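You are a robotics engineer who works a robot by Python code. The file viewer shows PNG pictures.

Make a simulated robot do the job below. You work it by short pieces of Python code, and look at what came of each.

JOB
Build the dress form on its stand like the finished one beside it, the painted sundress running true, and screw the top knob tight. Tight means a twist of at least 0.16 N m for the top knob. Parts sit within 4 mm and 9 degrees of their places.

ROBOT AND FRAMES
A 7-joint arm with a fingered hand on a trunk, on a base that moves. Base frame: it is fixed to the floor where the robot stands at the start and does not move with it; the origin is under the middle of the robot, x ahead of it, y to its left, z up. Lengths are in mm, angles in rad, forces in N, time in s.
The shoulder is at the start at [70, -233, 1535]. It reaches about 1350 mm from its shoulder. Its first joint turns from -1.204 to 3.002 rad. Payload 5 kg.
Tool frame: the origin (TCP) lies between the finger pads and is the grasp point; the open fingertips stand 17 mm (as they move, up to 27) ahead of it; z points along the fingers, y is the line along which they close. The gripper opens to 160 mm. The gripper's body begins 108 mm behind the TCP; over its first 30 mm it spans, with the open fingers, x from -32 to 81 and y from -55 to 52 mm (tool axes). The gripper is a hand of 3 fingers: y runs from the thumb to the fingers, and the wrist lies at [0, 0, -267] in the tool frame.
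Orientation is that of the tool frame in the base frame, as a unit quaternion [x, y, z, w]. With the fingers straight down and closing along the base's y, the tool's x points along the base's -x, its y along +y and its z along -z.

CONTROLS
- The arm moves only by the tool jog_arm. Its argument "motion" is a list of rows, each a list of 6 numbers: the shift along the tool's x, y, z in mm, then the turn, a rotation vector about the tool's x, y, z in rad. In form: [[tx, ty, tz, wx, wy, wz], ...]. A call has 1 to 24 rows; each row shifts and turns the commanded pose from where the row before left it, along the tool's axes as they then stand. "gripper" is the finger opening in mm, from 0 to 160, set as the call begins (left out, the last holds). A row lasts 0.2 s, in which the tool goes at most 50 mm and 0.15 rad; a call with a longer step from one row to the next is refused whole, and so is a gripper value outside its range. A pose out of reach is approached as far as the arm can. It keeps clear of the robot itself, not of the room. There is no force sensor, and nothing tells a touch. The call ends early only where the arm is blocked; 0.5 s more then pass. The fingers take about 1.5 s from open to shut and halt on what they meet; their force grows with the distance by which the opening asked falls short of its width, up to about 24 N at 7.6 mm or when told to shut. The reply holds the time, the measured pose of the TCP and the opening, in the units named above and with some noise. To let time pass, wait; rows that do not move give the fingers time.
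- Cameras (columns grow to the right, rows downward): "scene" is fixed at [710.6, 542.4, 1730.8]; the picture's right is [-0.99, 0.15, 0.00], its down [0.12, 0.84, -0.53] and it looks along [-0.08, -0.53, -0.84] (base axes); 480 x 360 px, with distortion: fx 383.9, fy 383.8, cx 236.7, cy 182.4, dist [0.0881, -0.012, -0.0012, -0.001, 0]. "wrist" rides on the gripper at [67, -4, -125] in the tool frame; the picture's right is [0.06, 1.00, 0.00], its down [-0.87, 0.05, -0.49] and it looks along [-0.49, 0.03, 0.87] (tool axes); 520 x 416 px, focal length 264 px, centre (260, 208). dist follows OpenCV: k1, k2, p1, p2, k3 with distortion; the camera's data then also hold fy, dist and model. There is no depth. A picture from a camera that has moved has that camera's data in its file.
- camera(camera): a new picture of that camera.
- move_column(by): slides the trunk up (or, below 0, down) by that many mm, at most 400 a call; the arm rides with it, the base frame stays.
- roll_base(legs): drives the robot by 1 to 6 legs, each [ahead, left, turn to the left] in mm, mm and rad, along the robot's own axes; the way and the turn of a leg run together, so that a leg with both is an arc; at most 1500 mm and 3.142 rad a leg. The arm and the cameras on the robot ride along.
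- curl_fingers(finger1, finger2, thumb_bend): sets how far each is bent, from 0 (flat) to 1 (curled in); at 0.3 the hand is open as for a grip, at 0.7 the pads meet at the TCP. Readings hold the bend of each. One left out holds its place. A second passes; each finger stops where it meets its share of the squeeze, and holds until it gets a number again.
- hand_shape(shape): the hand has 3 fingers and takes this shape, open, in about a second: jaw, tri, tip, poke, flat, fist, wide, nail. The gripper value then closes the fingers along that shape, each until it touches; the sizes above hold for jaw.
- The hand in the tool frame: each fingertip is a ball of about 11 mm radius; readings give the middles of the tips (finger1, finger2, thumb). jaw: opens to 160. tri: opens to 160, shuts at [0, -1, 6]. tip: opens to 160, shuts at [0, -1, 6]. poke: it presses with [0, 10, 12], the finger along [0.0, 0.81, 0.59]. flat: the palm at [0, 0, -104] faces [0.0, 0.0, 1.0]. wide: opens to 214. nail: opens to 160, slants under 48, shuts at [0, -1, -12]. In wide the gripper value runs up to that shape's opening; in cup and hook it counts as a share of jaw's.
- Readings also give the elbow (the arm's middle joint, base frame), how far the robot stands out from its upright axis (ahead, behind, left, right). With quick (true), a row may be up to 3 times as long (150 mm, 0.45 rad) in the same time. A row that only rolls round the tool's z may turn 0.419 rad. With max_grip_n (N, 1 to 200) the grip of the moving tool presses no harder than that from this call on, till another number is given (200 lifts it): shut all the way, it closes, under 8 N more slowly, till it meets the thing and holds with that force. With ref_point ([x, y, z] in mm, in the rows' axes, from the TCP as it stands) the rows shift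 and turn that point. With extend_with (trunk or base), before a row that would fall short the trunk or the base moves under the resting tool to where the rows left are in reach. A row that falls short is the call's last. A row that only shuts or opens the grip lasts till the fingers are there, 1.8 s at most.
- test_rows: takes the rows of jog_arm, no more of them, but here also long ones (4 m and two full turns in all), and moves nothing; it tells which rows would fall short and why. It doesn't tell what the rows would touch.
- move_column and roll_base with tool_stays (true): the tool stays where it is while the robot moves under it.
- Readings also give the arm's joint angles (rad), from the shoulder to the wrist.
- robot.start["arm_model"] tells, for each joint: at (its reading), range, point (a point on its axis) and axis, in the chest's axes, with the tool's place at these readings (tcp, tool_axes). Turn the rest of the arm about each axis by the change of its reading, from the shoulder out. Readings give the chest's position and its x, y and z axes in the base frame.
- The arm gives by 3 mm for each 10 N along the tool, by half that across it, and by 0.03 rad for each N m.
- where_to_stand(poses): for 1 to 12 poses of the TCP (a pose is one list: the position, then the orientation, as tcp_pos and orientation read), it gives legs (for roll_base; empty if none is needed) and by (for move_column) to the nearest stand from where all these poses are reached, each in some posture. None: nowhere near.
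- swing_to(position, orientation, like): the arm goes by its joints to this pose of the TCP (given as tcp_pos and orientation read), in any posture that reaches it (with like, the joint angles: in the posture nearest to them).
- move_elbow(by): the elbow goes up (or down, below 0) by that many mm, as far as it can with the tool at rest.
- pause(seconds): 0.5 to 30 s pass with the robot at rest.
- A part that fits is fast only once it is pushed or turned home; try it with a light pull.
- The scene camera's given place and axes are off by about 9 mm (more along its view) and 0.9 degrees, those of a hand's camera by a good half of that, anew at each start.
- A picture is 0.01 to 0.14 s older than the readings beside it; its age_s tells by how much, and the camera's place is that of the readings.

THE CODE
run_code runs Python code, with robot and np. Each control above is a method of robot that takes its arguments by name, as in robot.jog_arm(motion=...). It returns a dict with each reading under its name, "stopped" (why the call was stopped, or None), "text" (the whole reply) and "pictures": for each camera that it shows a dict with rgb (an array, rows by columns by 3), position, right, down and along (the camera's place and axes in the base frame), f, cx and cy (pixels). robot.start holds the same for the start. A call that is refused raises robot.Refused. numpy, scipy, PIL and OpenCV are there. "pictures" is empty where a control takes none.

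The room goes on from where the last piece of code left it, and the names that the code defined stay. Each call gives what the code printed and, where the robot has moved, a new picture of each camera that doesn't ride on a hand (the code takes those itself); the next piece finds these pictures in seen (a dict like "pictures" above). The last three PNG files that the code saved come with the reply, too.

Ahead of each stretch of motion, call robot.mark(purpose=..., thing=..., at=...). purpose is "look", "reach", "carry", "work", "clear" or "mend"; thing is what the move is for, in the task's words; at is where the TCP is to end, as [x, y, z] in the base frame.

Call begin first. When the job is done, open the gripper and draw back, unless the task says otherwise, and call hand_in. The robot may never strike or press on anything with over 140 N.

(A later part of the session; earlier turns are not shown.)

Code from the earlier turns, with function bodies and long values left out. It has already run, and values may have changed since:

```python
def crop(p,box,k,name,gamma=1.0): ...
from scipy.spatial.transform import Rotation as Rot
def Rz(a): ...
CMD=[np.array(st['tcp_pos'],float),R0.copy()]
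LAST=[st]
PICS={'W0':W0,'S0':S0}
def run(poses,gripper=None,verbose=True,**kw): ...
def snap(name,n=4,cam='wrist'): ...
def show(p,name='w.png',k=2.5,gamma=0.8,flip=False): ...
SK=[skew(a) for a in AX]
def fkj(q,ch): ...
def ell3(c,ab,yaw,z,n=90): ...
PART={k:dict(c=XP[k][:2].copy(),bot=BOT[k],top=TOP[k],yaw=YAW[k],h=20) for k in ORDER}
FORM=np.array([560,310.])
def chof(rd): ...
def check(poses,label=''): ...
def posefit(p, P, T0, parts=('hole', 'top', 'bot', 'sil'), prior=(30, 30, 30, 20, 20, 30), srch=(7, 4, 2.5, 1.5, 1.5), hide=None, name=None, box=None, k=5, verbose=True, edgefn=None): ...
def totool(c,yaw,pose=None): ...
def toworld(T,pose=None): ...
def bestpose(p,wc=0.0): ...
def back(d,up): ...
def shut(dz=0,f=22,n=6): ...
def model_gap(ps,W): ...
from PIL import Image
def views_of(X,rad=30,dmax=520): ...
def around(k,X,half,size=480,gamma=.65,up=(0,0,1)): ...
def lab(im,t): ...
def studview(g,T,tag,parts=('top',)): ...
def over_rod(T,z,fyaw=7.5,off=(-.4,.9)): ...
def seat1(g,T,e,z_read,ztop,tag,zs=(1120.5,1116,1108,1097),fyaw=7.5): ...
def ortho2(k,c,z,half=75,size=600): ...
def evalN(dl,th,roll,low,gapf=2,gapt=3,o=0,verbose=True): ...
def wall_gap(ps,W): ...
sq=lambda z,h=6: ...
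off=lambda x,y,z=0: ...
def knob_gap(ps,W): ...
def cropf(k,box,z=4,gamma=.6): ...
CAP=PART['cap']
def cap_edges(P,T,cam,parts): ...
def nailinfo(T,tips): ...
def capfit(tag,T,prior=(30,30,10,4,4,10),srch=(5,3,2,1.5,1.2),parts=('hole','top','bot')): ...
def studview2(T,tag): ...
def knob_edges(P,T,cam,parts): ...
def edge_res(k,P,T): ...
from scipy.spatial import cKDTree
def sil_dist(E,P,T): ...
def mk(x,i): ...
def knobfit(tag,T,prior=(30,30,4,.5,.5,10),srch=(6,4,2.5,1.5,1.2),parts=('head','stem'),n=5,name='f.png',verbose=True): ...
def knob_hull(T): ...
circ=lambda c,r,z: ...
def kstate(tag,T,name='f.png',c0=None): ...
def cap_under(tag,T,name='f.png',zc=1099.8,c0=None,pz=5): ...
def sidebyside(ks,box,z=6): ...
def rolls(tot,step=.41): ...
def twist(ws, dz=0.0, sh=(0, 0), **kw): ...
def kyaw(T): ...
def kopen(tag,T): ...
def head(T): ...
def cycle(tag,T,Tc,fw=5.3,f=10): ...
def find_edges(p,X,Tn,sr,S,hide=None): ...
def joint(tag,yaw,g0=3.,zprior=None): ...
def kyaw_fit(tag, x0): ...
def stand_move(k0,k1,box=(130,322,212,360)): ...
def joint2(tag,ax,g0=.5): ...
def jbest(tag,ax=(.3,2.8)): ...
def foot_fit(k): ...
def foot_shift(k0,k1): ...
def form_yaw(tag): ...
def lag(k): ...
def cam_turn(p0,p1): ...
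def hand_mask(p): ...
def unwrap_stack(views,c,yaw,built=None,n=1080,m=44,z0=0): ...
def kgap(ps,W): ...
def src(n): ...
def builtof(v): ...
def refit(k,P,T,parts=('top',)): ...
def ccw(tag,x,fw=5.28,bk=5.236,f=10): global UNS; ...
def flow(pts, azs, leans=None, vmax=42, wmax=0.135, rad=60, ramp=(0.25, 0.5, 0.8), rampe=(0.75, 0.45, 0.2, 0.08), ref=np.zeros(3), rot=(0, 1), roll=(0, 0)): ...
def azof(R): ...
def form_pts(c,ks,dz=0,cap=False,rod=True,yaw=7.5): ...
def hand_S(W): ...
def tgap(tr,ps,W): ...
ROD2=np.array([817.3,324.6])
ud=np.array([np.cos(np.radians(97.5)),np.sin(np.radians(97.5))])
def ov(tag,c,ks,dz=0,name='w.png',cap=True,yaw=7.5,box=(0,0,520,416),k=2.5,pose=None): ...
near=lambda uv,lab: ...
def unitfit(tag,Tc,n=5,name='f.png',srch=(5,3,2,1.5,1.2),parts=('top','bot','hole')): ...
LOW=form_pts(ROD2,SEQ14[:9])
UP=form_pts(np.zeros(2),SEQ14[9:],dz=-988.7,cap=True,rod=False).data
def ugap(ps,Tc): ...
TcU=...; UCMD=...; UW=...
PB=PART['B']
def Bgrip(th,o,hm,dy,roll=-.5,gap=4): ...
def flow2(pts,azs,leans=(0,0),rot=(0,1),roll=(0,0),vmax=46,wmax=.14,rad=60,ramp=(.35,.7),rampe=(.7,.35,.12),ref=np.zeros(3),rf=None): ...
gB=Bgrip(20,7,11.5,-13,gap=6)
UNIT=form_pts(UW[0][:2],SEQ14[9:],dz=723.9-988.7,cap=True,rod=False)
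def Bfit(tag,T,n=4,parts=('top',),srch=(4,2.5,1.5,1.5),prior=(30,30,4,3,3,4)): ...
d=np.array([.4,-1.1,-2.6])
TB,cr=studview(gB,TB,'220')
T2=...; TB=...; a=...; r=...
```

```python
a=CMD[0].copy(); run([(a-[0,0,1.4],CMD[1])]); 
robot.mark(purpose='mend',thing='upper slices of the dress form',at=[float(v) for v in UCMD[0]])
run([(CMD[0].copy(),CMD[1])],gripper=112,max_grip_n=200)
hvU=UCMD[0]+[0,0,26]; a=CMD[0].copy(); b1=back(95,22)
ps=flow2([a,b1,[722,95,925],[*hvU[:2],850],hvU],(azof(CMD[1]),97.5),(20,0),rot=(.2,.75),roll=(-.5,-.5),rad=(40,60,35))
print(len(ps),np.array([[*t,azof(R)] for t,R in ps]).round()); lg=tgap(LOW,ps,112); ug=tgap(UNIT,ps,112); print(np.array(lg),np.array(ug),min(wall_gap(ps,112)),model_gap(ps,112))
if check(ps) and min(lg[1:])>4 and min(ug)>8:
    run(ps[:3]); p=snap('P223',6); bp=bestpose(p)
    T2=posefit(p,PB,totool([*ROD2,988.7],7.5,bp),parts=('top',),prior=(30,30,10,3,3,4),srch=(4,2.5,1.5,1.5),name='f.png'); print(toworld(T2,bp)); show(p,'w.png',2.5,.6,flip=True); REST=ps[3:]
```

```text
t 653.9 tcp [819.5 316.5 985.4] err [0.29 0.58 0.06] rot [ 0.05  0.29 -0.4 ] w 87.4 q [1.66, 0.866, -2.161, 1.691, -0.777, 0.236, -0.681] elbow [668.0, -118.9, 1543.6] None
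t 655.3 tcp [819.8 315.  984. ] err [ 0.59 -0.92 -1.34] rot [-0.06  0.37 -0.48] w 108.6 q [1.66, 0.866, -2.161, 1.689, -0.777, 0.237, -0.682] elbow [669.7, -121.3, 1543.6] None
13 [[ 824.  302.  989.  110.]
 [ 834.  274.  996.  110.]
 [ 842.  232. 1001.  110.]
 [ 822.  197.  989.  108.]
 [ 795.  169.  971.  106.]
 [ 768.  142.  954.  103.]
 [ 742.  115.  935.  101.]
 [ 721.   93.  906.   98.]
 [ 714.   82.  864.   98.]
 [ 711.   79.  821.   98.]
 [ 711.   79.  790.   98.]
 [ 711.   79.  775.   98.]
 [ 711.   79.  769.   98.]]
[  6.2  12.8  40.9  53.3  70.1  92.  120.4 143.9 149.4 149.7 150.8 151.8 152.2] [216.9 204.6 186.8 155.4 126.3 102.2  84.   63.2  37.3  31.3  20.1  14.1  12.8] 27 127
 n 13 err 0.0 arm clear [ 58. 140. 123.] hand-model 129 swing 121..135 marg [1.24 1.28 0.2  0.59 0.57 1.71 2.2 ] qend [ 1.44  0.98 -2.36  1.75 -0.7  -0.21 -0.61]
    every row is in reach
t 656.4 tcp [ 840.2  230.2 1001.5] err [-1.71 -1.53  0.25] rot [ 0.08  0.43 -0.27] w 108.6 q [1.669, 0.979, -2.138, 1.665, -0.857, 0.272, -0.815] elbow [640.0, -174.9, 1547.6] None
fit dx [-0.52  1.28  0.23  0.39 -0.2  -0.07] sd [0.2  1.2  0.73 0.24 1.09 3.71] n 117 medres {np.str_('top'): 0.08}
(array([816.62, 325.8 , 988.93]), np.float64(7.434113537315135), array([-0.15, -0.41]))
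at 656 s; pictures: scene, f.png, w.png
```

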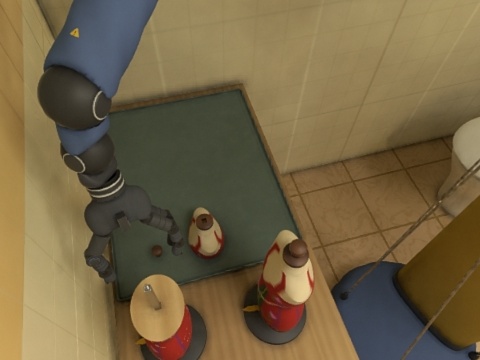

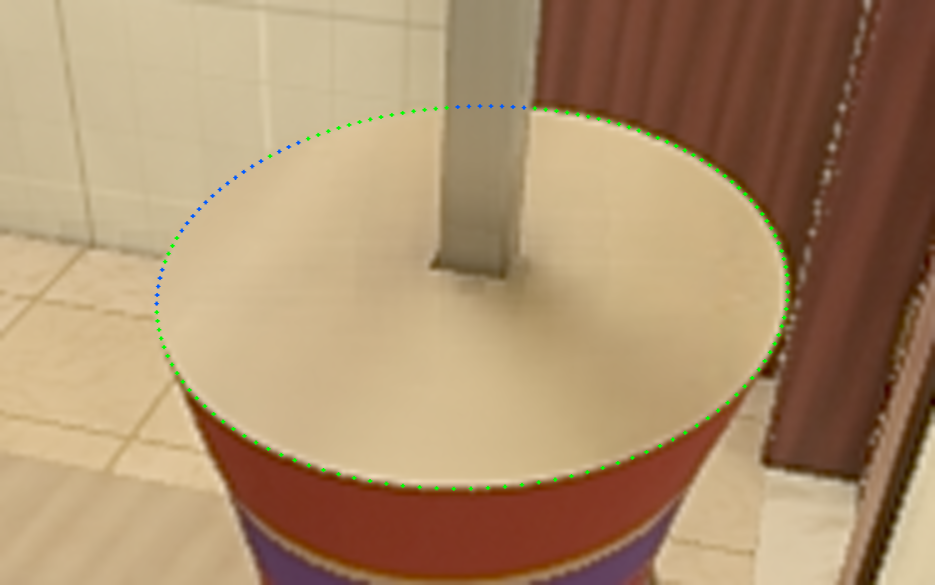

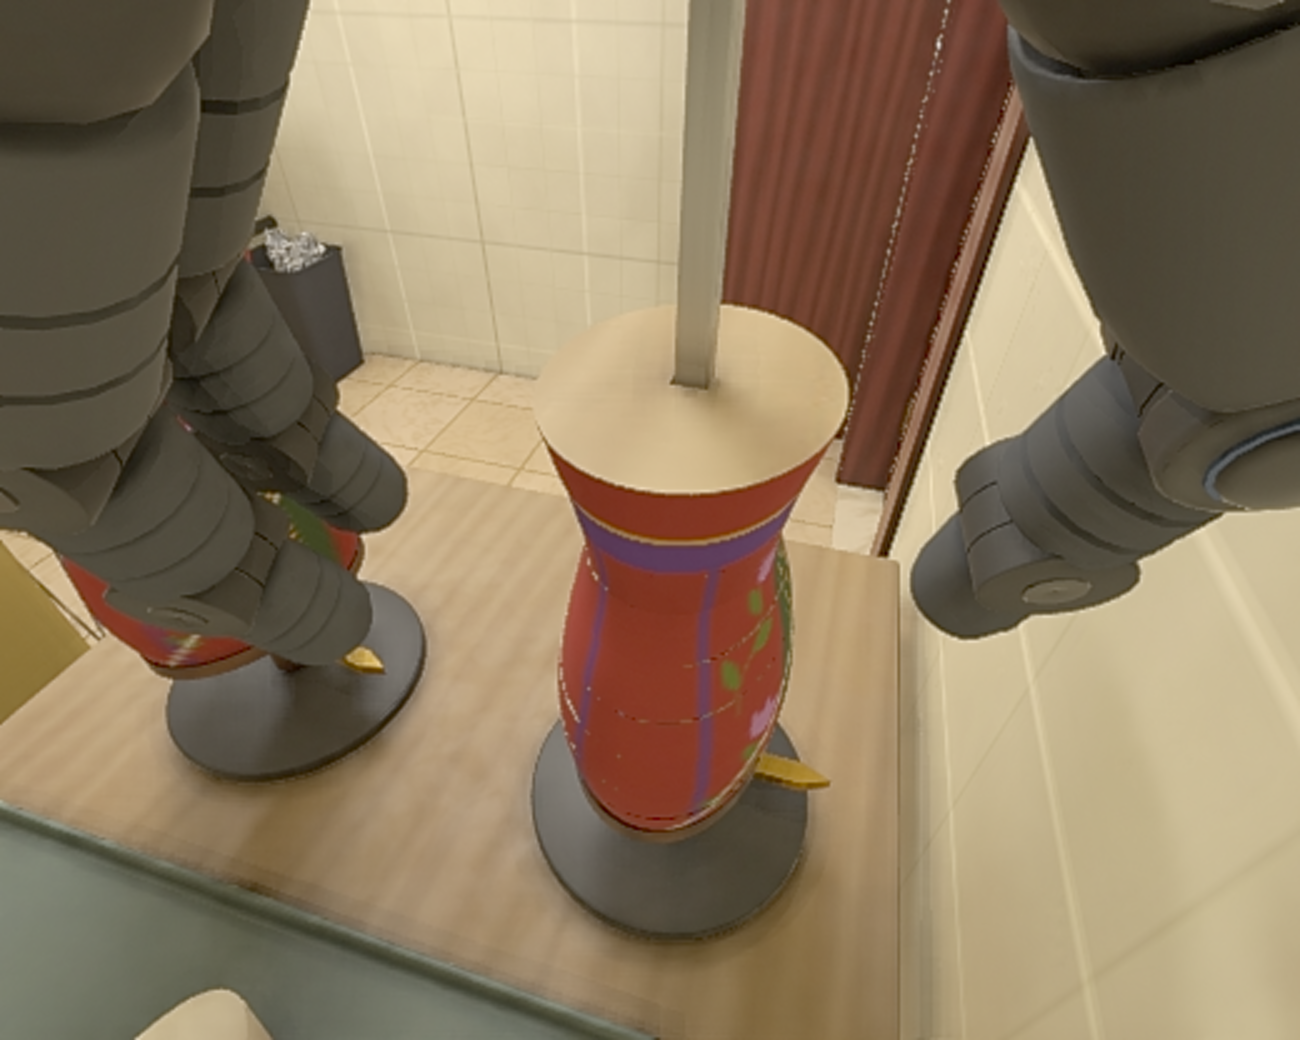

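```python
Xm=np.r_[FORM,1060]; print(views_of(Xm,45,620))
for k in('P4',): print(k)
ks=['P4','P172','P185a','P180','P13','P61']
ims=[lab(around(k,Xm,85,480,.6),k) for k in ks]
Image.fromarray(np.vstack([np.hstack(ims[:3]),np.hstack(ims[3:])])).save('a.png')
```

```text
['P4 az-135 el-29 d383 h0.0', 'P172 az14 el36 d359 h0.0', 'P173 az14 el35 d354 h0.0', 'P174 az14 el35 d352 h0.0', 'P182 az13 el33 d352 h0.0', 'P183b az14 el33 d348 h0.0', 'P184b az13 el33 d351 h0.0', 'P185a az0 el31 d369 h0.0']
P4
at 656 s; pictures: a.png
```

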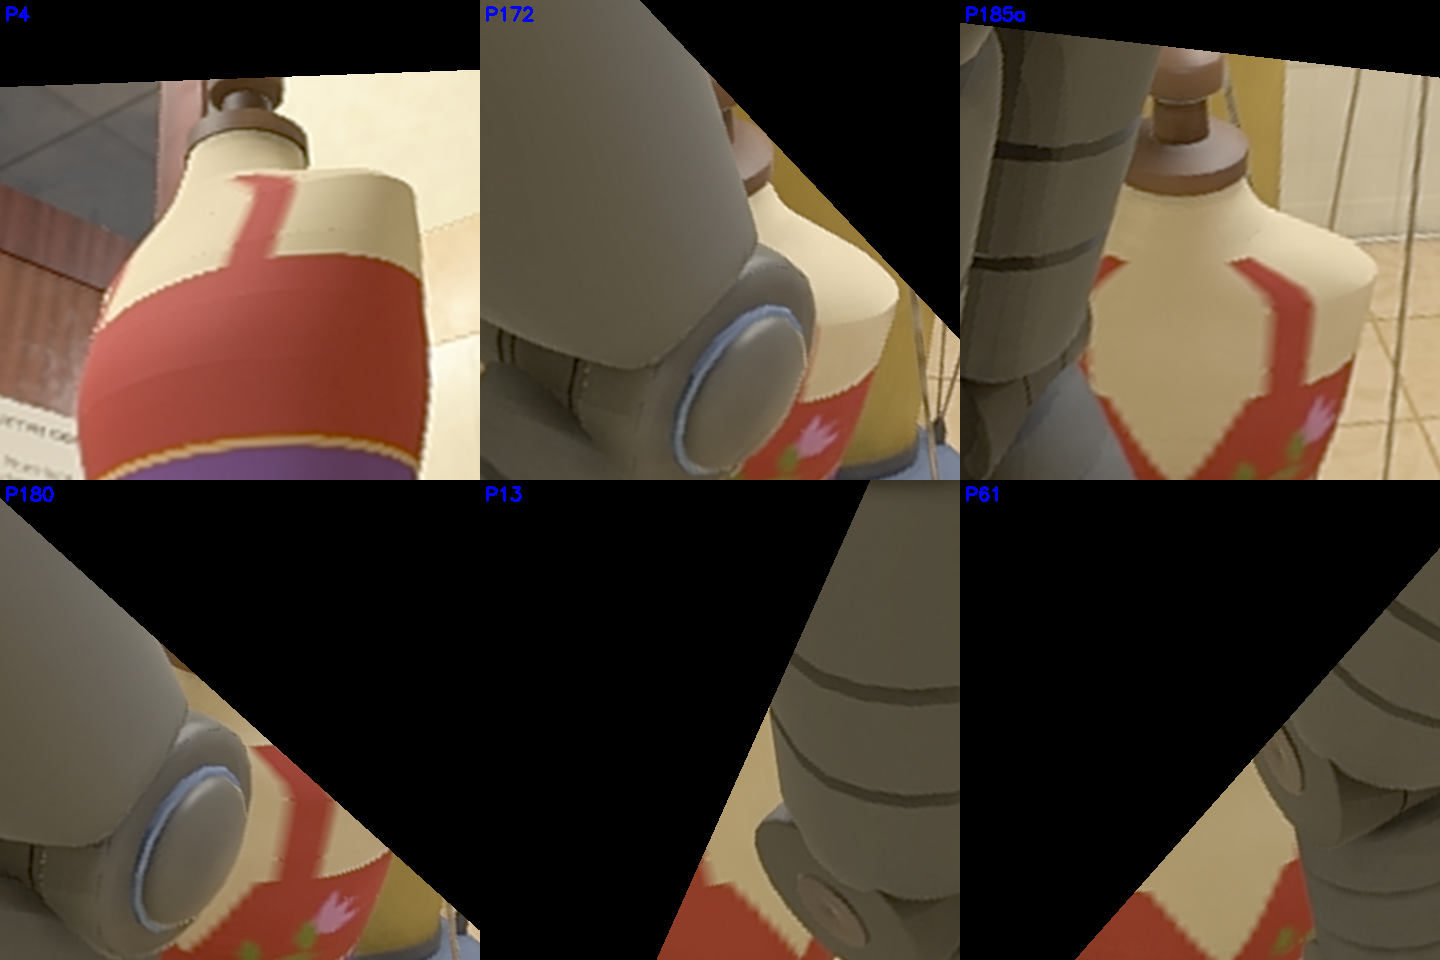

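```python
run(REST); p=snap('P224',5); bp=bestpose(p)
Tc=unitfit('224',totool(UW[0],UW[1],bp),n=0); print(toworld(Tc),UCMD[0],TcU[0]); ov('224',UW[0][:2],'DGCM',dz=724.3-988.7)
```

```text
t 658.8 tcp [709.   77.9 770. ] err [-2.13 -0.64  0.52] rot [-0.39  0.21  0.12] w 108.7 q [1.337, 1.026, -2.183, 1.751, -0.794, -0.248, -0.654] elbow [611.7, -204.0, 1436.4] None
224 cap in tool [ -0.97   0.16 -66.5 ] world [array([709.5,  79.4, 836.1]), np.float64(7.3), array([0., 0.])] | D [-1.3 -0.8 25.2] h40.3 gap17.8 h40.6 gap17.9 h39.2 gap16.1
(array([711.42,  79.55, 835.98]), np.float64(7.1814911541646875), array([-0.09, -0.21])) [711.13  78.54 743.48] [ -0.64   0.48 -91.31]
at 659 s; pictures: scene, f.png, w.png
```

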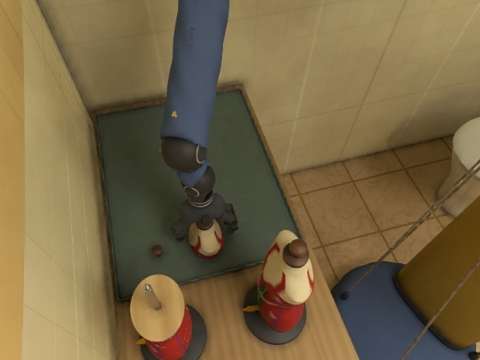

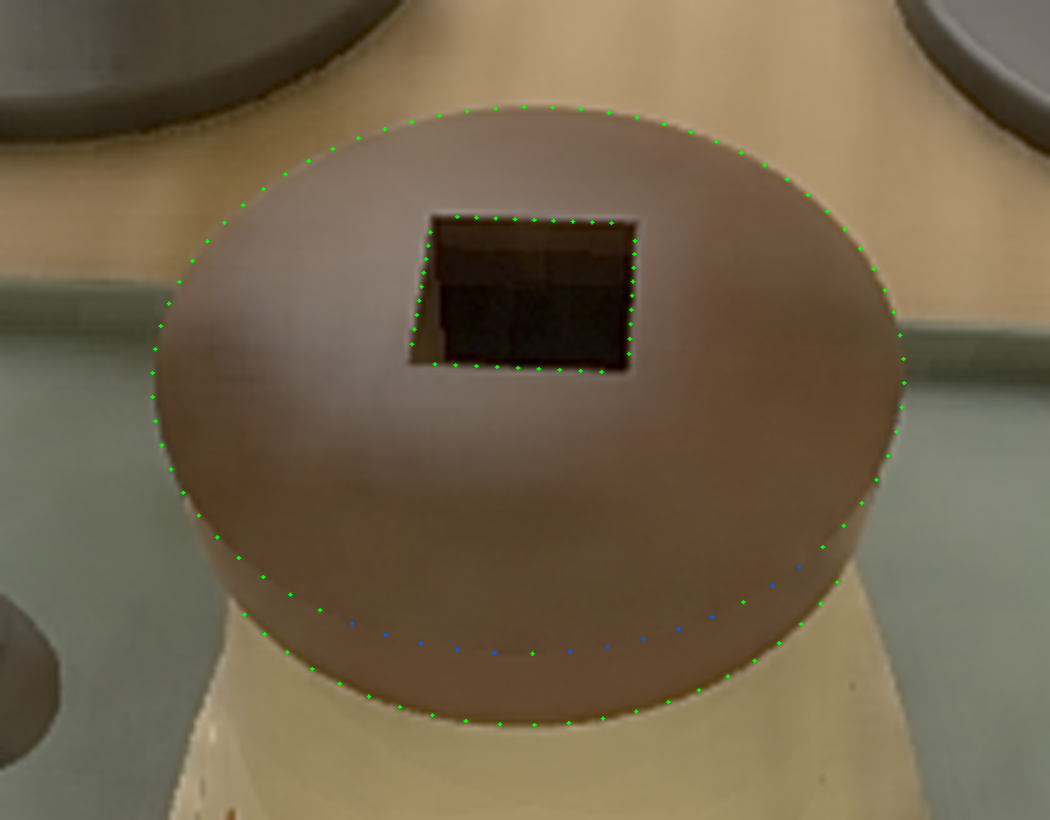

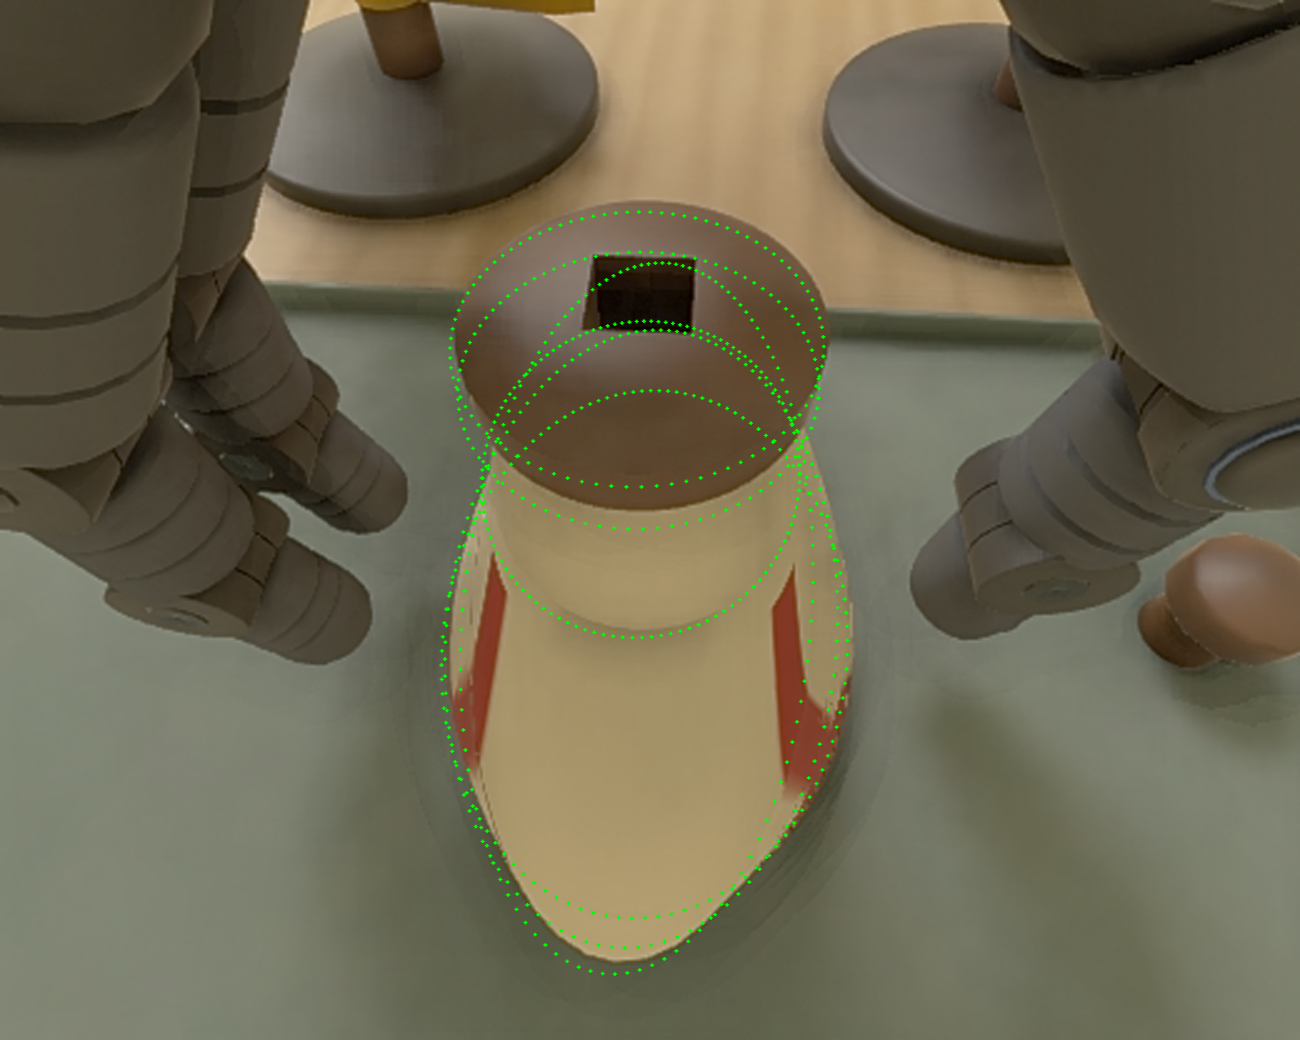

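```python
for k,c,dz in(('P205',ROD2,0),('P224',[709.5,79.4],836.1-1101.1)):
    p=PICS[k]; bp=bestpose(p)
    a_=posefit(p,CAP,totool([*c,1101.1+dz],7.5,bp),parts=('hole','top','bot'),prior=(30,30,.2,.2,.2,3),srch=(3,2,1.5,1.2),edgefn=cap_edges,verbose=False)
    b_=posefit(p,PART['C'],totool([*c,1048+dz],7.5,bp),parts=('top',),prior=(30,30,.05,.1,.1,5),srch=(4,2,1.5,1.2),hide=lambda uv,lab: uv[:,1]>150,verbose=False,name='a.png')
    m_=posefit(p,PART['M'],totool([*c,1068.6+dz],7.5,bp),parts=('top',),prior=(30,30,.05,.1,.1,1),srch=(2,1.5,1.2),hide=lambda uv,lab: uv[:,1]>195,verbose=False)
    print(k,*[(n,np.round(toworld(T_,bp)[0],2),round(toworld(T_,bp)[1],1)) for n,T_ in(('cap',a_),('M',m_),('C',b_))])
```

```text
P205 ('cap', array([ 817.11,  325.  , 1101.11]), np.float64(7.2)) ('M', array([ 817.71,  325.22, 1068.6 ]), np.float64(7.3)) ('C', array([ 817.92,  325.44, 1047.99]), np.float64(7.0))
P224 ('cap', array([709.48,  79.42, 836.14]), np.float64(7.3)) ('M', array([709.9 ,  79.87, 803.6 ]), np.float64(7.5)) ('C', array([710.47,  80.04, 783.  ]), np.float64(7.0))
at 659 s; pictures: a.png
```

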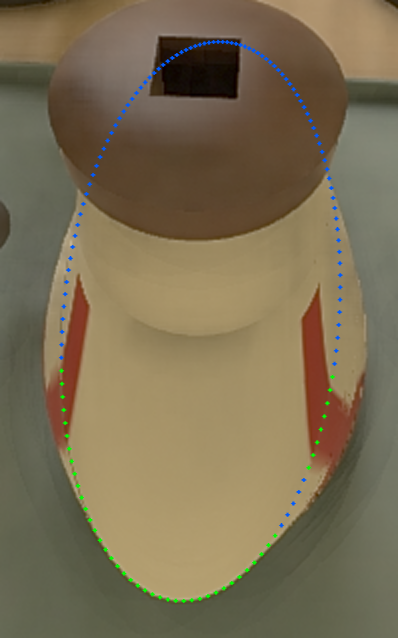

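```python
d=CMD[1]@(Tc[0]-np.array([-.2,.8,-90.0])); a=CMD[0].copy(); print(d)
run([(a+np.r_[d[:2]*min(1,2*s),d[2]*s],CMD[1]) for s in(.4,.78,.95,1)],gripper=104); Tc=unitfit('225',(np.array([-.2,.8,-90.]),Tc[1]))
e=Tc[0]-np.array([-.2,.8,-90.0]); print(e)
if np.abs(e).max()<2.2:
    r=shut(float(np.clip(-e[2],-1.5,1.5)),23,6); Tc=unitfit('226',Tc)
```

```text
[  0.33   0.82 -23.5 ]
t 660.1 tcp [707.   76.4 745.4] err [-4.46 -2.96 -0.57] rot [-0.3   0.13  0.04] w 102.5 q [1.253, 1.011, -2.126, 1.696, -0.777, -0.258, -0.688] elbow [607.5, -201.0, 1415.3] None
225 cap in tool [ -0.34   0.28 -89.48] world [array([708.4,  78.3, 834.9]), np.float64(6.7), array([ 0.1, -0.5])] | D [-1.4 -0.7  2.2] h16.8 gap5.0 h17.2 gap5.1 h16.5 gap4.5
[-0.14 -0.52  0.52]
t 661.8 tcp [709.4  77.6 746.3] err [-2.06 -1.76  0.84] rot [-0.3   0.13  0.04] w 88.5 q [1.253, 1.009, -2.126, 1.696, -0.775, -0.26, -0.686] elbow [607.5, -201.0, 1415.3] None
[[14.9, 53.5, 6.0], [-14.1, 53.3, 6.8], [-0.2, -59.3, 4.3]]
226 cap in tool [ -0.52  -0.82 -90.01] world [array([711. ,  79.1, 836.1]), np.float64(6.8), array([ 0.1, -0.5])] | D [-1.6 -1.7  1.7] h16.4 gap-2.2 h15.3 gap-3.0 h16.8 gap-2.2
at 662 s; pictures: scene, f.png
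```

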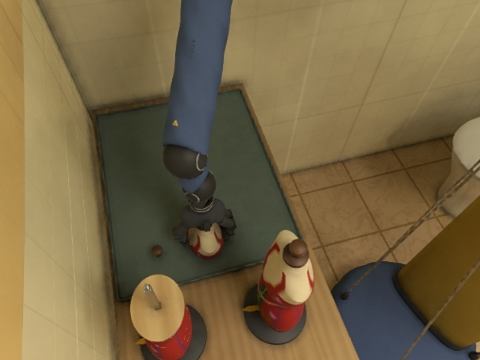

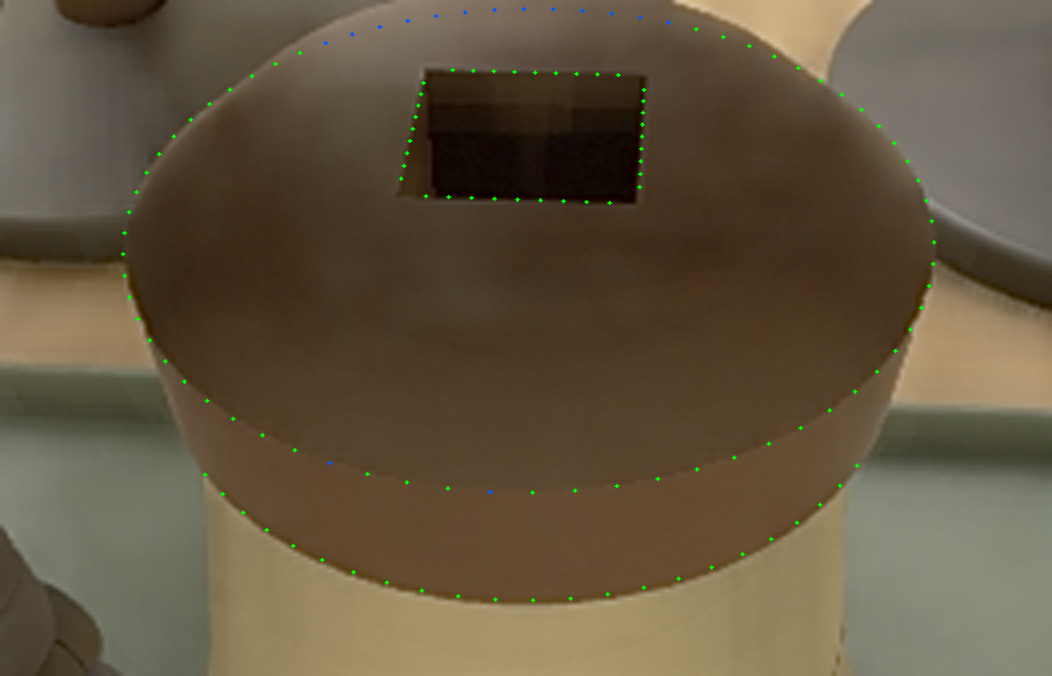

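```python
a=CMD[0].copy(); robot.mark(purpose='mend',thing='upper slices of the dress form',at=[817.3,324.8,1012.])
r=run([(a+[0,0,z],CMD[1]) for z in(3,9,18)]); print(r['fingertips']); Tc=unitfit('227',Tc)
def axisfit(k,Tc):
    p=PICS['P'+k]; out=[]
    a_=posefit(p,CAP,Tc,parts=('hole','top','bot'),prior=(30,30,10,1.5,1.5,3),srch=(2,1.5,1.2),edgefn=cap_edges,verbose=False); R_=a_[1]; z=np.array([0,0,-1.])
    Rv=Rot.align_vectors([z],[R_[:,2]])[0].as_matrix()@R_
    m_=posefit(p,PART['M'],(a_[0]-z*32.5,Rv),parts=('top',),prior=(30,30,.05,.1,.1,1),srch=(2.5,1.5,1.2),hide=lambda uv,lab: uv[:,1]>215,verbose=False)
    b_=posefit(p,PART['C'],(a_[0]-z*53.1,Rv),parts=('top',),prior=(30,30,.05,.1,.1,5),srch=(4,2,1.5,1.2),hide=lambda uv,lab: uv[:,1]>160,verbose=False,name='a.png')
    print(k,*[(n,T_[0].round(2),round(np.degrees(np.arctan2(T_[1][1,0],T_[1][0,0])),1)) for n,T_ in(('cap',a_),('M',m_),('C',b_))]); return a_,m_,b_
AX={k:axisfit(k,(np.array([-.3,y,-90.]),Tc[1])) for k,y in(('207',.7),('208',.7),('209',.6),('210',.5),('227',-.8))}
```

```text
t 663.0 tcp [709.7  78.4 766.6] err [-1.76 -0.96  3.14] rot [-0.3   0.13  0.04] w 88.5 q [1.276, 1.031, -2.115, 1.728, -0.806, -0.262, -0.679] elbow [603.7, -209.6, 1424.5] None
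[[14.9, 53.5, 6.0], [-14.1, 53.3, 6.8], [-0.2, -59.3, 4.3]]
227 cap in tool [ -0.71  -0.82 -89.8 ] world [array([710.8,  79.6, 855.7]), np.float64(7.0), array([ 0.1, -0.4])] | D [-1.6 -1.6  1.9] h16.5 gap-2.3 h15.5 gap-3.1 h17.1 gap-2.1
207 ('cap', array([ -0.5 ,   0.78, -90.44]), np.float64(-90.9)) ('M', array([ -0.82,   0.06, -57.93]), np.float64(-90.8)) ('C', array([ -1.11,  -0.81, -37.32]), np.float64(-89.6))
208 ('cap', array([ -0.15,   0.74, -90.18]), np.float64(-89.8)) ('M', array([ -0.58,  -0.12, -57.68]), np.float64(-89.7)) ('C', array([ -1.13,   0.28, -37.08]), np.float64(-91.0))
209 ('cap', array([ -0.26,   0.58, -89.91]), np.float64(-89.7)) ('M', array([ -0.62,  -0.27, -57.41]), np.float64(-89.7)) ('C', array([ -0.86,  -0.99, -36.79]), np.float64(-89.7))
210 ('cap', array([ -0.36,   0.45, -89.45]), np.float64(-89.8)) ('M', array([ -0.73,  -0.37, -56.95]), np.float64(-89.9)) ('C', array([ -0.92,  -1.01, -36.35]), np.float64(-89.8))
227 ('cap', array([ -0.72,  -0.82, -89.79]), np.float64(-89.5)) ('M', array([ -0.26,  -0.96, -57.29]), np.float64(-89.4)) ('C', array([ -0.39,  -1.53, -36.68]), np.float64(-89.6))
at 663 s; pictures: scene, f.png, a.png
```

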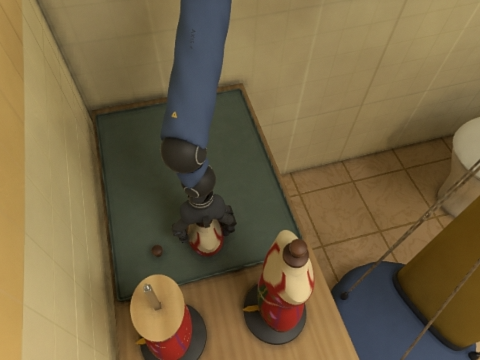

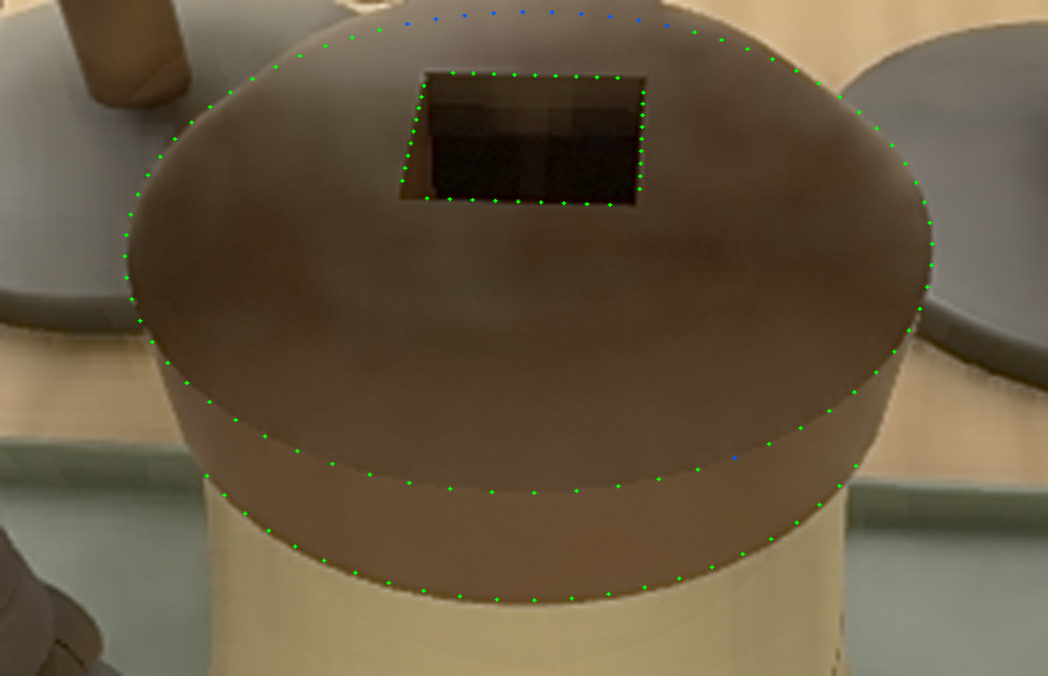

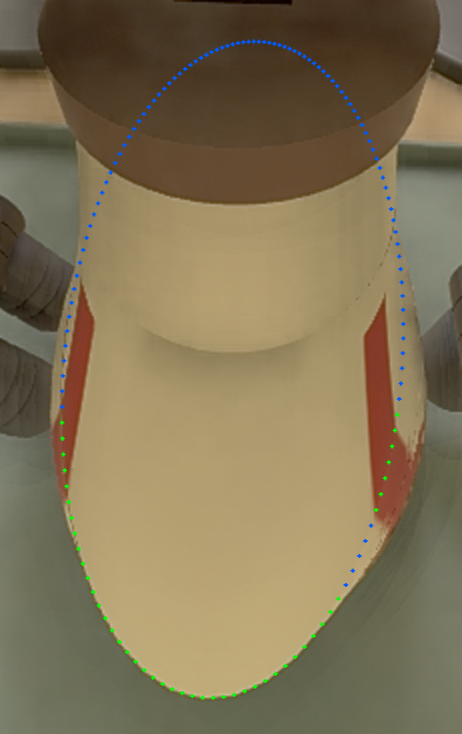

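```python
bp8=bestpose(PICS['P208']); ROD3=np.array([817.45,324.85]); UBn=totool([*ROD3,1118.0-112.3],0,bp8)[0]+[.4,-.6,.4]; print(UBn)
c0=CMD[0]+CMD[1]@UBn
ps=flow2([c0,[*c0[:2],900],[*(ROD3-ud*165+[-28,0]),1134],[*(ROD3-ud*30),1131],[*ROD3+[.3,0],1125]],(97.5,97.5),rad=(70,75,20),ref=UBn,roll=(-.5,-.5),ramp=(.2,.5,.8),rampe=(.8,.55,.3,.12),vmax=38)
LOWD=cKDTree(np.vstack([LOW.data])); 
def ugap2(ps,Tc):
    Xb=np.vstack([ell3([0,0],np.array(PART['D']['bot'])*f,0,0,90) for f in np.linspace(.1,1,16)]); Xt=(np.vstack([UP@Rz(-7.5).T,Xb])-[0,0,111.3])@Tc[1].T+Tc[0]
    return [round(LOW.query(Xt@R.T+t)[0].min()) for t,R in ps]
ug=ugap2(ps,Tc); print(len(ps),ug,min(tgap(LOW,ps,90)),min(wall_gap(ps,90)),model_gap(ps,90))
if check(ps) and min(ug[:-3])>11 and min(ug)>7 and model_gap(ps,90)>40:
    r=run(ps); print(r['fingertips']); Tc=unitfit('228',Tc); AX['228']=axisfit('228',Tc); bp=bestpose(PICS['P228']); print('bottom',bp[0]+bp[1]@UBn,'tool z',bp[1][:,2],bp8[1][:,2],azof(bp[1]),azof(bp8[1]))
```

```text
[-0.16 -1.39 22.47]
19 [142, 140, 138, 138, 137, 136, 123, 108, 96, 95, 107, 96, 72, 39, 18, 17, 14, 11, 11] 45.6 45 147
Traceback (most recent call last):
  File "code350", line 9, in <module>
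    if check(ps) and min(ug[:-3])>11 and min(ug)>7 and model_gap(ps,90)>40:
       ~~~~~^^^^
  File "code44", line 3, in check
    qn=np.array(LAST[0]['joint angles']); ch=chof(LAST[0]); off=fkj(qn,ch)[0]-CMD[0]
                                                                ~~~^^^^^^^
  File "code13", line 7, in fkj
    P[i]=R@PT[i]+t; A[i]=R@AX[i]; d=q[i]-q0[i]
                           ~~^^^
KeyError: 0
at 663 s; pictures: none, as the robot has not moved
```

```python
AXF=AX
AX=np.array([[k[2,1],k[0,2],k[1,0]] for k in SK]); print(AX[0],AX[6])
print(fkj(np.array(LAST[0]['joint angles']),chof(LAST[0]))[0],LAST[0]['tcp_pos'],bestpose(PICS['P208'])[0]-bp8[0])
if check(ps) and min(ug[:-3])>11 and min(ug)>7 and model_gap(ps,90)>40:
    r=run(ps); print(r['fingertips']); Tc=unitfit('228',Tc); AXF['228']=axisfit('228',Tc); bp=bestpose(PICS['P228']); print('bottom',bp[0]+bp[1]@UBn,'tool z',bp[1][:,2],bp8[1][:,2],azof(bp[1]),azof(bp8[1]))
```

```text
[ 0. -1.  0.] [ 0.01 -0.01 -1.  ]
[705.28  79.14 769.55] [709.7, 78.4, 766.6] [0. 0. 0.]
 n 19 err 0.0 arm clear [ 91. 139. 199.] hand-model 145 swing 110..127 marg [1.19 1.17 0.45 0.55 0.08 1.75 2.32] qend [ 1.74  0.77 -1.88  1.78 -1.37  0.09 -0.32]
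    every row is in reach
t 667.1 tcp [ 815.8  324.6 1147. ] err [-0.79  0.07 -0.48] rot [-0.46  0.12  0.04] w 88.4 q [1.855, 0.738, -2.056, 1.798, -1.253, 0.143, -0.286] elbow [680.1, -58.5, 1643.4] None
[[14.9, 53.5, 6.0], [-14.1, 53.3, 6.8], [-0.2, -59.3, 4.3]]
228 cap in tool [ -0.73  -0.82 -89.34] world [array([ 817.7,  325.9, 1236.1]), np.float64(6.6), array([-0.4, -0.2])] | D [-1.4 -2.5  2.3] h17.5 gap-1.4 h16.5 gap-2.1 h17.0 gap-3.0
228 ('cap', array([ -0.73,  -0.82, -89.34]), np.float64(-89.1)) ('M', array([ -0.41,  -1.03, -56.84]), np.float64(-89.0)) ('C', array([ -0.55,  -1.51, -36.22]), np.float64(-89.7))
bottom [ 817.21  324.72 1124.26] tool z [-0.01 -0.01 -1.  ] [-0.01 -0.   -1.  ] 97.5233790064257 97.45670732065716
at 667 s; pictures: scene, f.png, a.png
```

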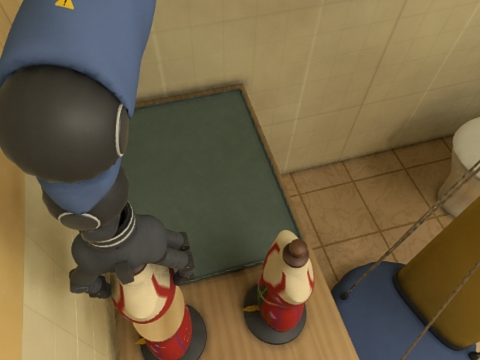

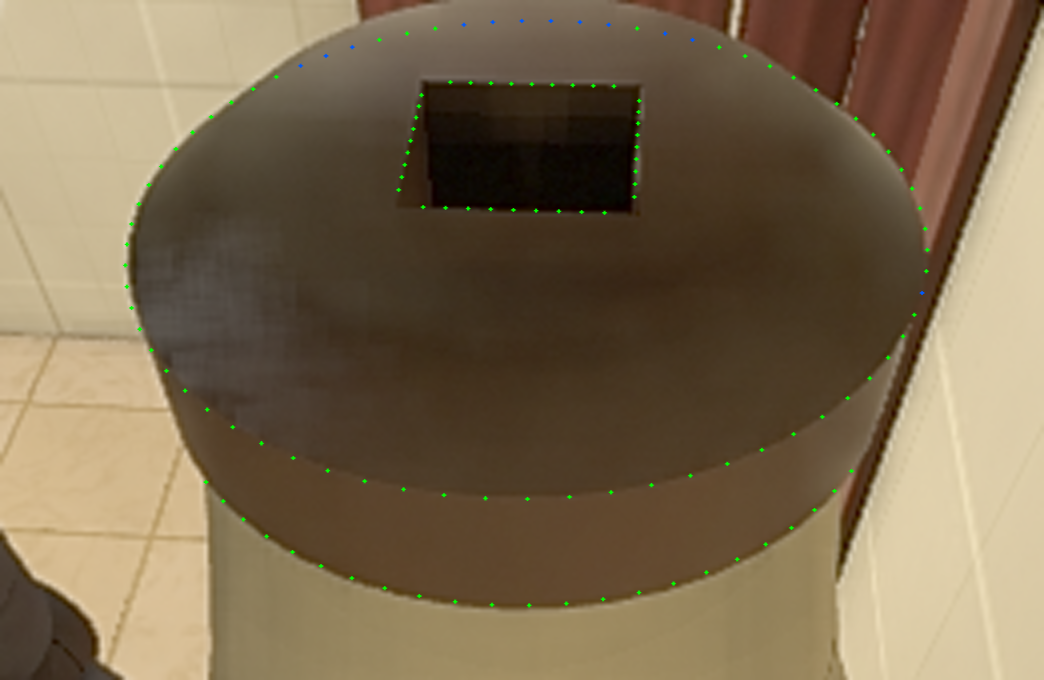

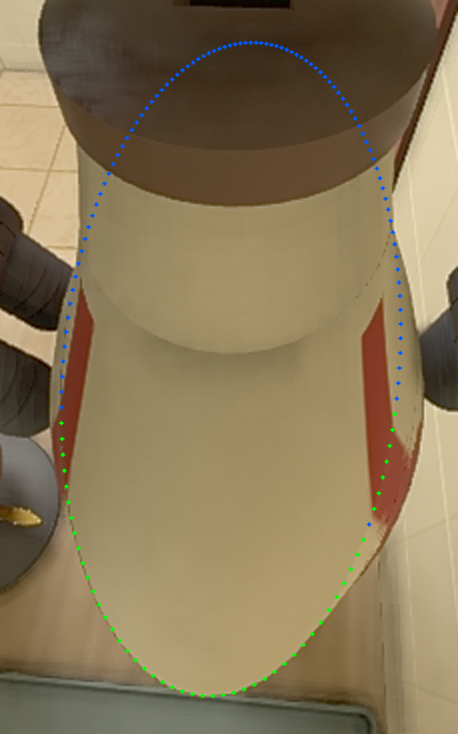

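```python
def ustep(tag,dzs,dxy=(0,0)):
    global Tc
    a=CMD[0].copy(); r=run([(a+[dxy[0],dxy[1],-z],CMD[1]) for z in dzs]); T0=Tc; Tc=unitfit(tag,Tc,n=4); bp=bestpose(PICS['P'+tag]); b=bp[0]+bp[1]@UBn
    print('   bottom',b.round(2),'cap moved in hand',(Tc[0]-T0[0]).round(2),r['fingertips']); return b,Tc[0]-T0[0]
b,dm=ustep('229',(6,14,19,20.5),(.2,.1))
```

```text
t 668.2 tcp [ 816.8  323.8 1126.5] err [ 0.01 -0.83 -0.48] rot [-0.21  0.05  0.2 ] w 88.4 q [1.827, 0.737, -2.059, 1.789, -1.234, 0.122, -0.291] elbow [681.7, -52.6, 1630.9] None
229 cap in tool [ -0.64  -0.83 -89.34] world [array([ 818.5,  325.1, 1215.7]), np.float64(6.8), array([-0.4, -0.2])] | D [-1.1 -2.5  2.3] h17.4 gap-1.4 h16.5 gap-2.0 h17.0 gap-3.0
   bottom [ 817.99  324.21 1103.88] cap moved in hand [ 0.09 -0.01 -0.  ] [[14.9, 53.5, 6.0], [-14.1, 53.3, 6.8], [-0.2, -59.3, 4.3]]
at 668 s; pictures: scene, f.png
```

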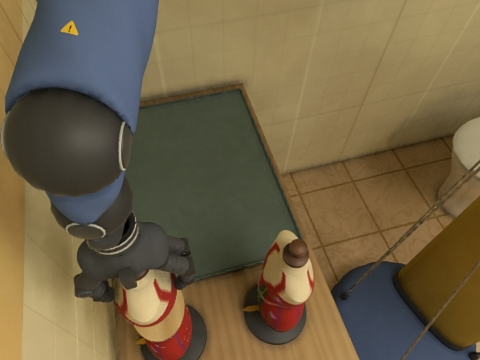

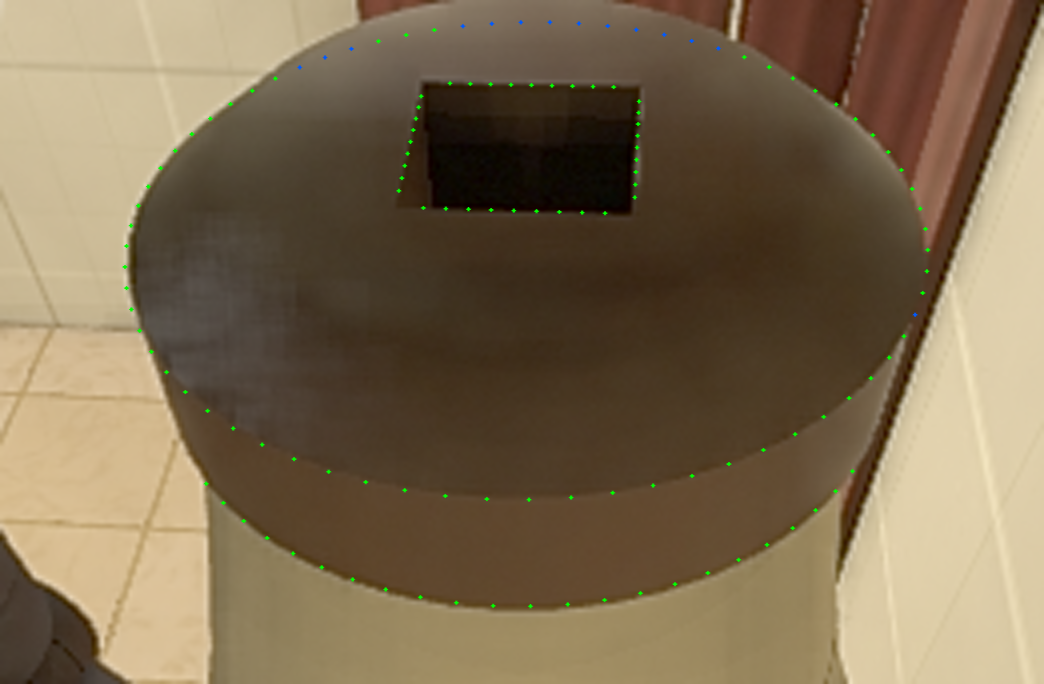

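```python
b,dm=ustep('230',(2,4.5,7.5,11),(-.25,.35))
i=231
while np.linalg.norm(dm)<1.6 and b[2]>1020:
    b,dm=ustep(str(i),(6,11,15,20)); i+=1
show(PICS['P%d'%(i-1)],'w.png',2.5,.6,flip=True)
```

```text
t 669.4 tcp [ 816.   325.4 1115.6] err [-0.54  0.42 -0.38] rot [-0.39  0.21  0.04] w 88.4 q [1.822, 0.731, -2.073, 1.785, -1.218, 0.119, -0.288] elbow [684.3, -53.1, 1626.0] None
230 cap in tool [ -0.92  -0.74 -89.28] world [array([ 817.5,  327. , 1204.6]), np.float64(6.6), array([-0.3, -0.1])] | D [-1.3 -2.3  2.4] h17.4 gap-1.6 h16.5 gap-2.2 h17.1 gap-2.8
   bottom [ 817.08  325.76 1092.85] cap moved in hand [-0.28  0.09  0.06] [[14.9, 53.5, 6.0], [-14.1, 53.3, 6.8], [-0.2, -59.3, 4.3]]
t 670.5 tcp [ 815.8  324.4 1095.2] err [-0.74 -0.58 -0.78] rot [-0.47  0.28  0.04] w 88.4 q [1.794, 0.726, -2.077, 1.775, -1.201, 0.098, -0.293] elbow [688.4, -45.5, 1613.3] None
231 cap in tool [ -0.65  -0.61 -89.22] world [array([ 817.2,  326.3, 1183.8]), np.float64(6.7), array([-0.2, -0.3])] | D [-1.5 -2.1  2.5] h17.6 gap-1.7 h16.5 gap-2.4 h17.2 gap-2.6
   bottom [ 816.79  325.27 1072.12] cap moved in hand [0.27 0.13 0.06] [[14.9, 53.5, 6.0], [-14.1, 53.3, 6.8], [-0.2, -59.3, 4.3]]
t 671.6 tcp [ 816.   324.2 1074.1] err [-0.54 -0.78 -1.88] rot [-0.39  0.21  0.04] w 88.4 q [1.763, 0.723, -2.084, 1.763, -1.176, 0.073, -0.3] elbow [691.0, -44.6, 1603.8] None
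232 cap in tool [ -0.6   -0.68 -89.17] world [array([ 817.3,  325.8, 1163.3]), np.float64(6.8), array([-0.4, -0.2])] | D [-1.3 -2.4  2.5] h17.7 gap-1.5 h16.7 gap-2.1 h17.2 gap-2.9
   bottom [ 816.89  324.84 1051.7 ] cap moved in hand [ 0.05 -0.07  0.05] [[14.9, 53.5, 6.0], [-14.1, 53.3, 6.8], [-0.2, -59.3, 4.3]]
t 673.0 tcp [ 816.5  324.1 1055. ] err [-0.04 -0.88 -0.98] rot [-0.22  0.22  0.04] w 88.4 q [1.735, 0.717, -2.087, 1.749, -1.159, 0.056, -0.307] elbow [692.4, -41.8, 1592.9] None
233 cap in tool [ -0.61  -0.66 -89.05] world [array([ 818.1,  325.4, 1143.9]), np.float64(6.5), array([-0.4, -0.4])] | D [-1.5 -2.4  2.6] h17.8 gap-1.5 h16.7 gap-2.2 h17.3 gap-2.8
   bottom [ 817.74  324.53 1032.41] cap moved in hand [-0.01  0.02  0.12] [[14.9, 53.5, 6.0], [-14.1, 53.3, 6.8], [-0.2, -59.3, 4.3]]
t 674.3 tcp [ 814.8  325.  1034.7] err [-1.74  0.02 -1.28] rot [-0.46  0.12  0.21] w 87.9 q [1.723, 0.71, -2.108, 1.74, -1.133, 0.047, -0.309] elbow [696.7, -36.9, 1585.6] None
234 cap in tool [ -0.43  -0.93 -88.98] world [array([ 817.1,  325.7, 1123.4]), np.float64(6.7), array([-0.5, -0.5])] | D [-1.5 -2.8  2.7] h18.0 gap-1.0 h16.9 gap-1.7 h17.3 gap-3.2
   bottom [ 816.48  324.86 1011.98] cap moved in hand [ 0.18 -0.27  0.08] [[14.9, 53.5, 6.0], [-14.1, 53.3, 6.8], [-0.2, -59.3, 4.3]]
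at 674 s; pictures: scene, f.png, w.png
```

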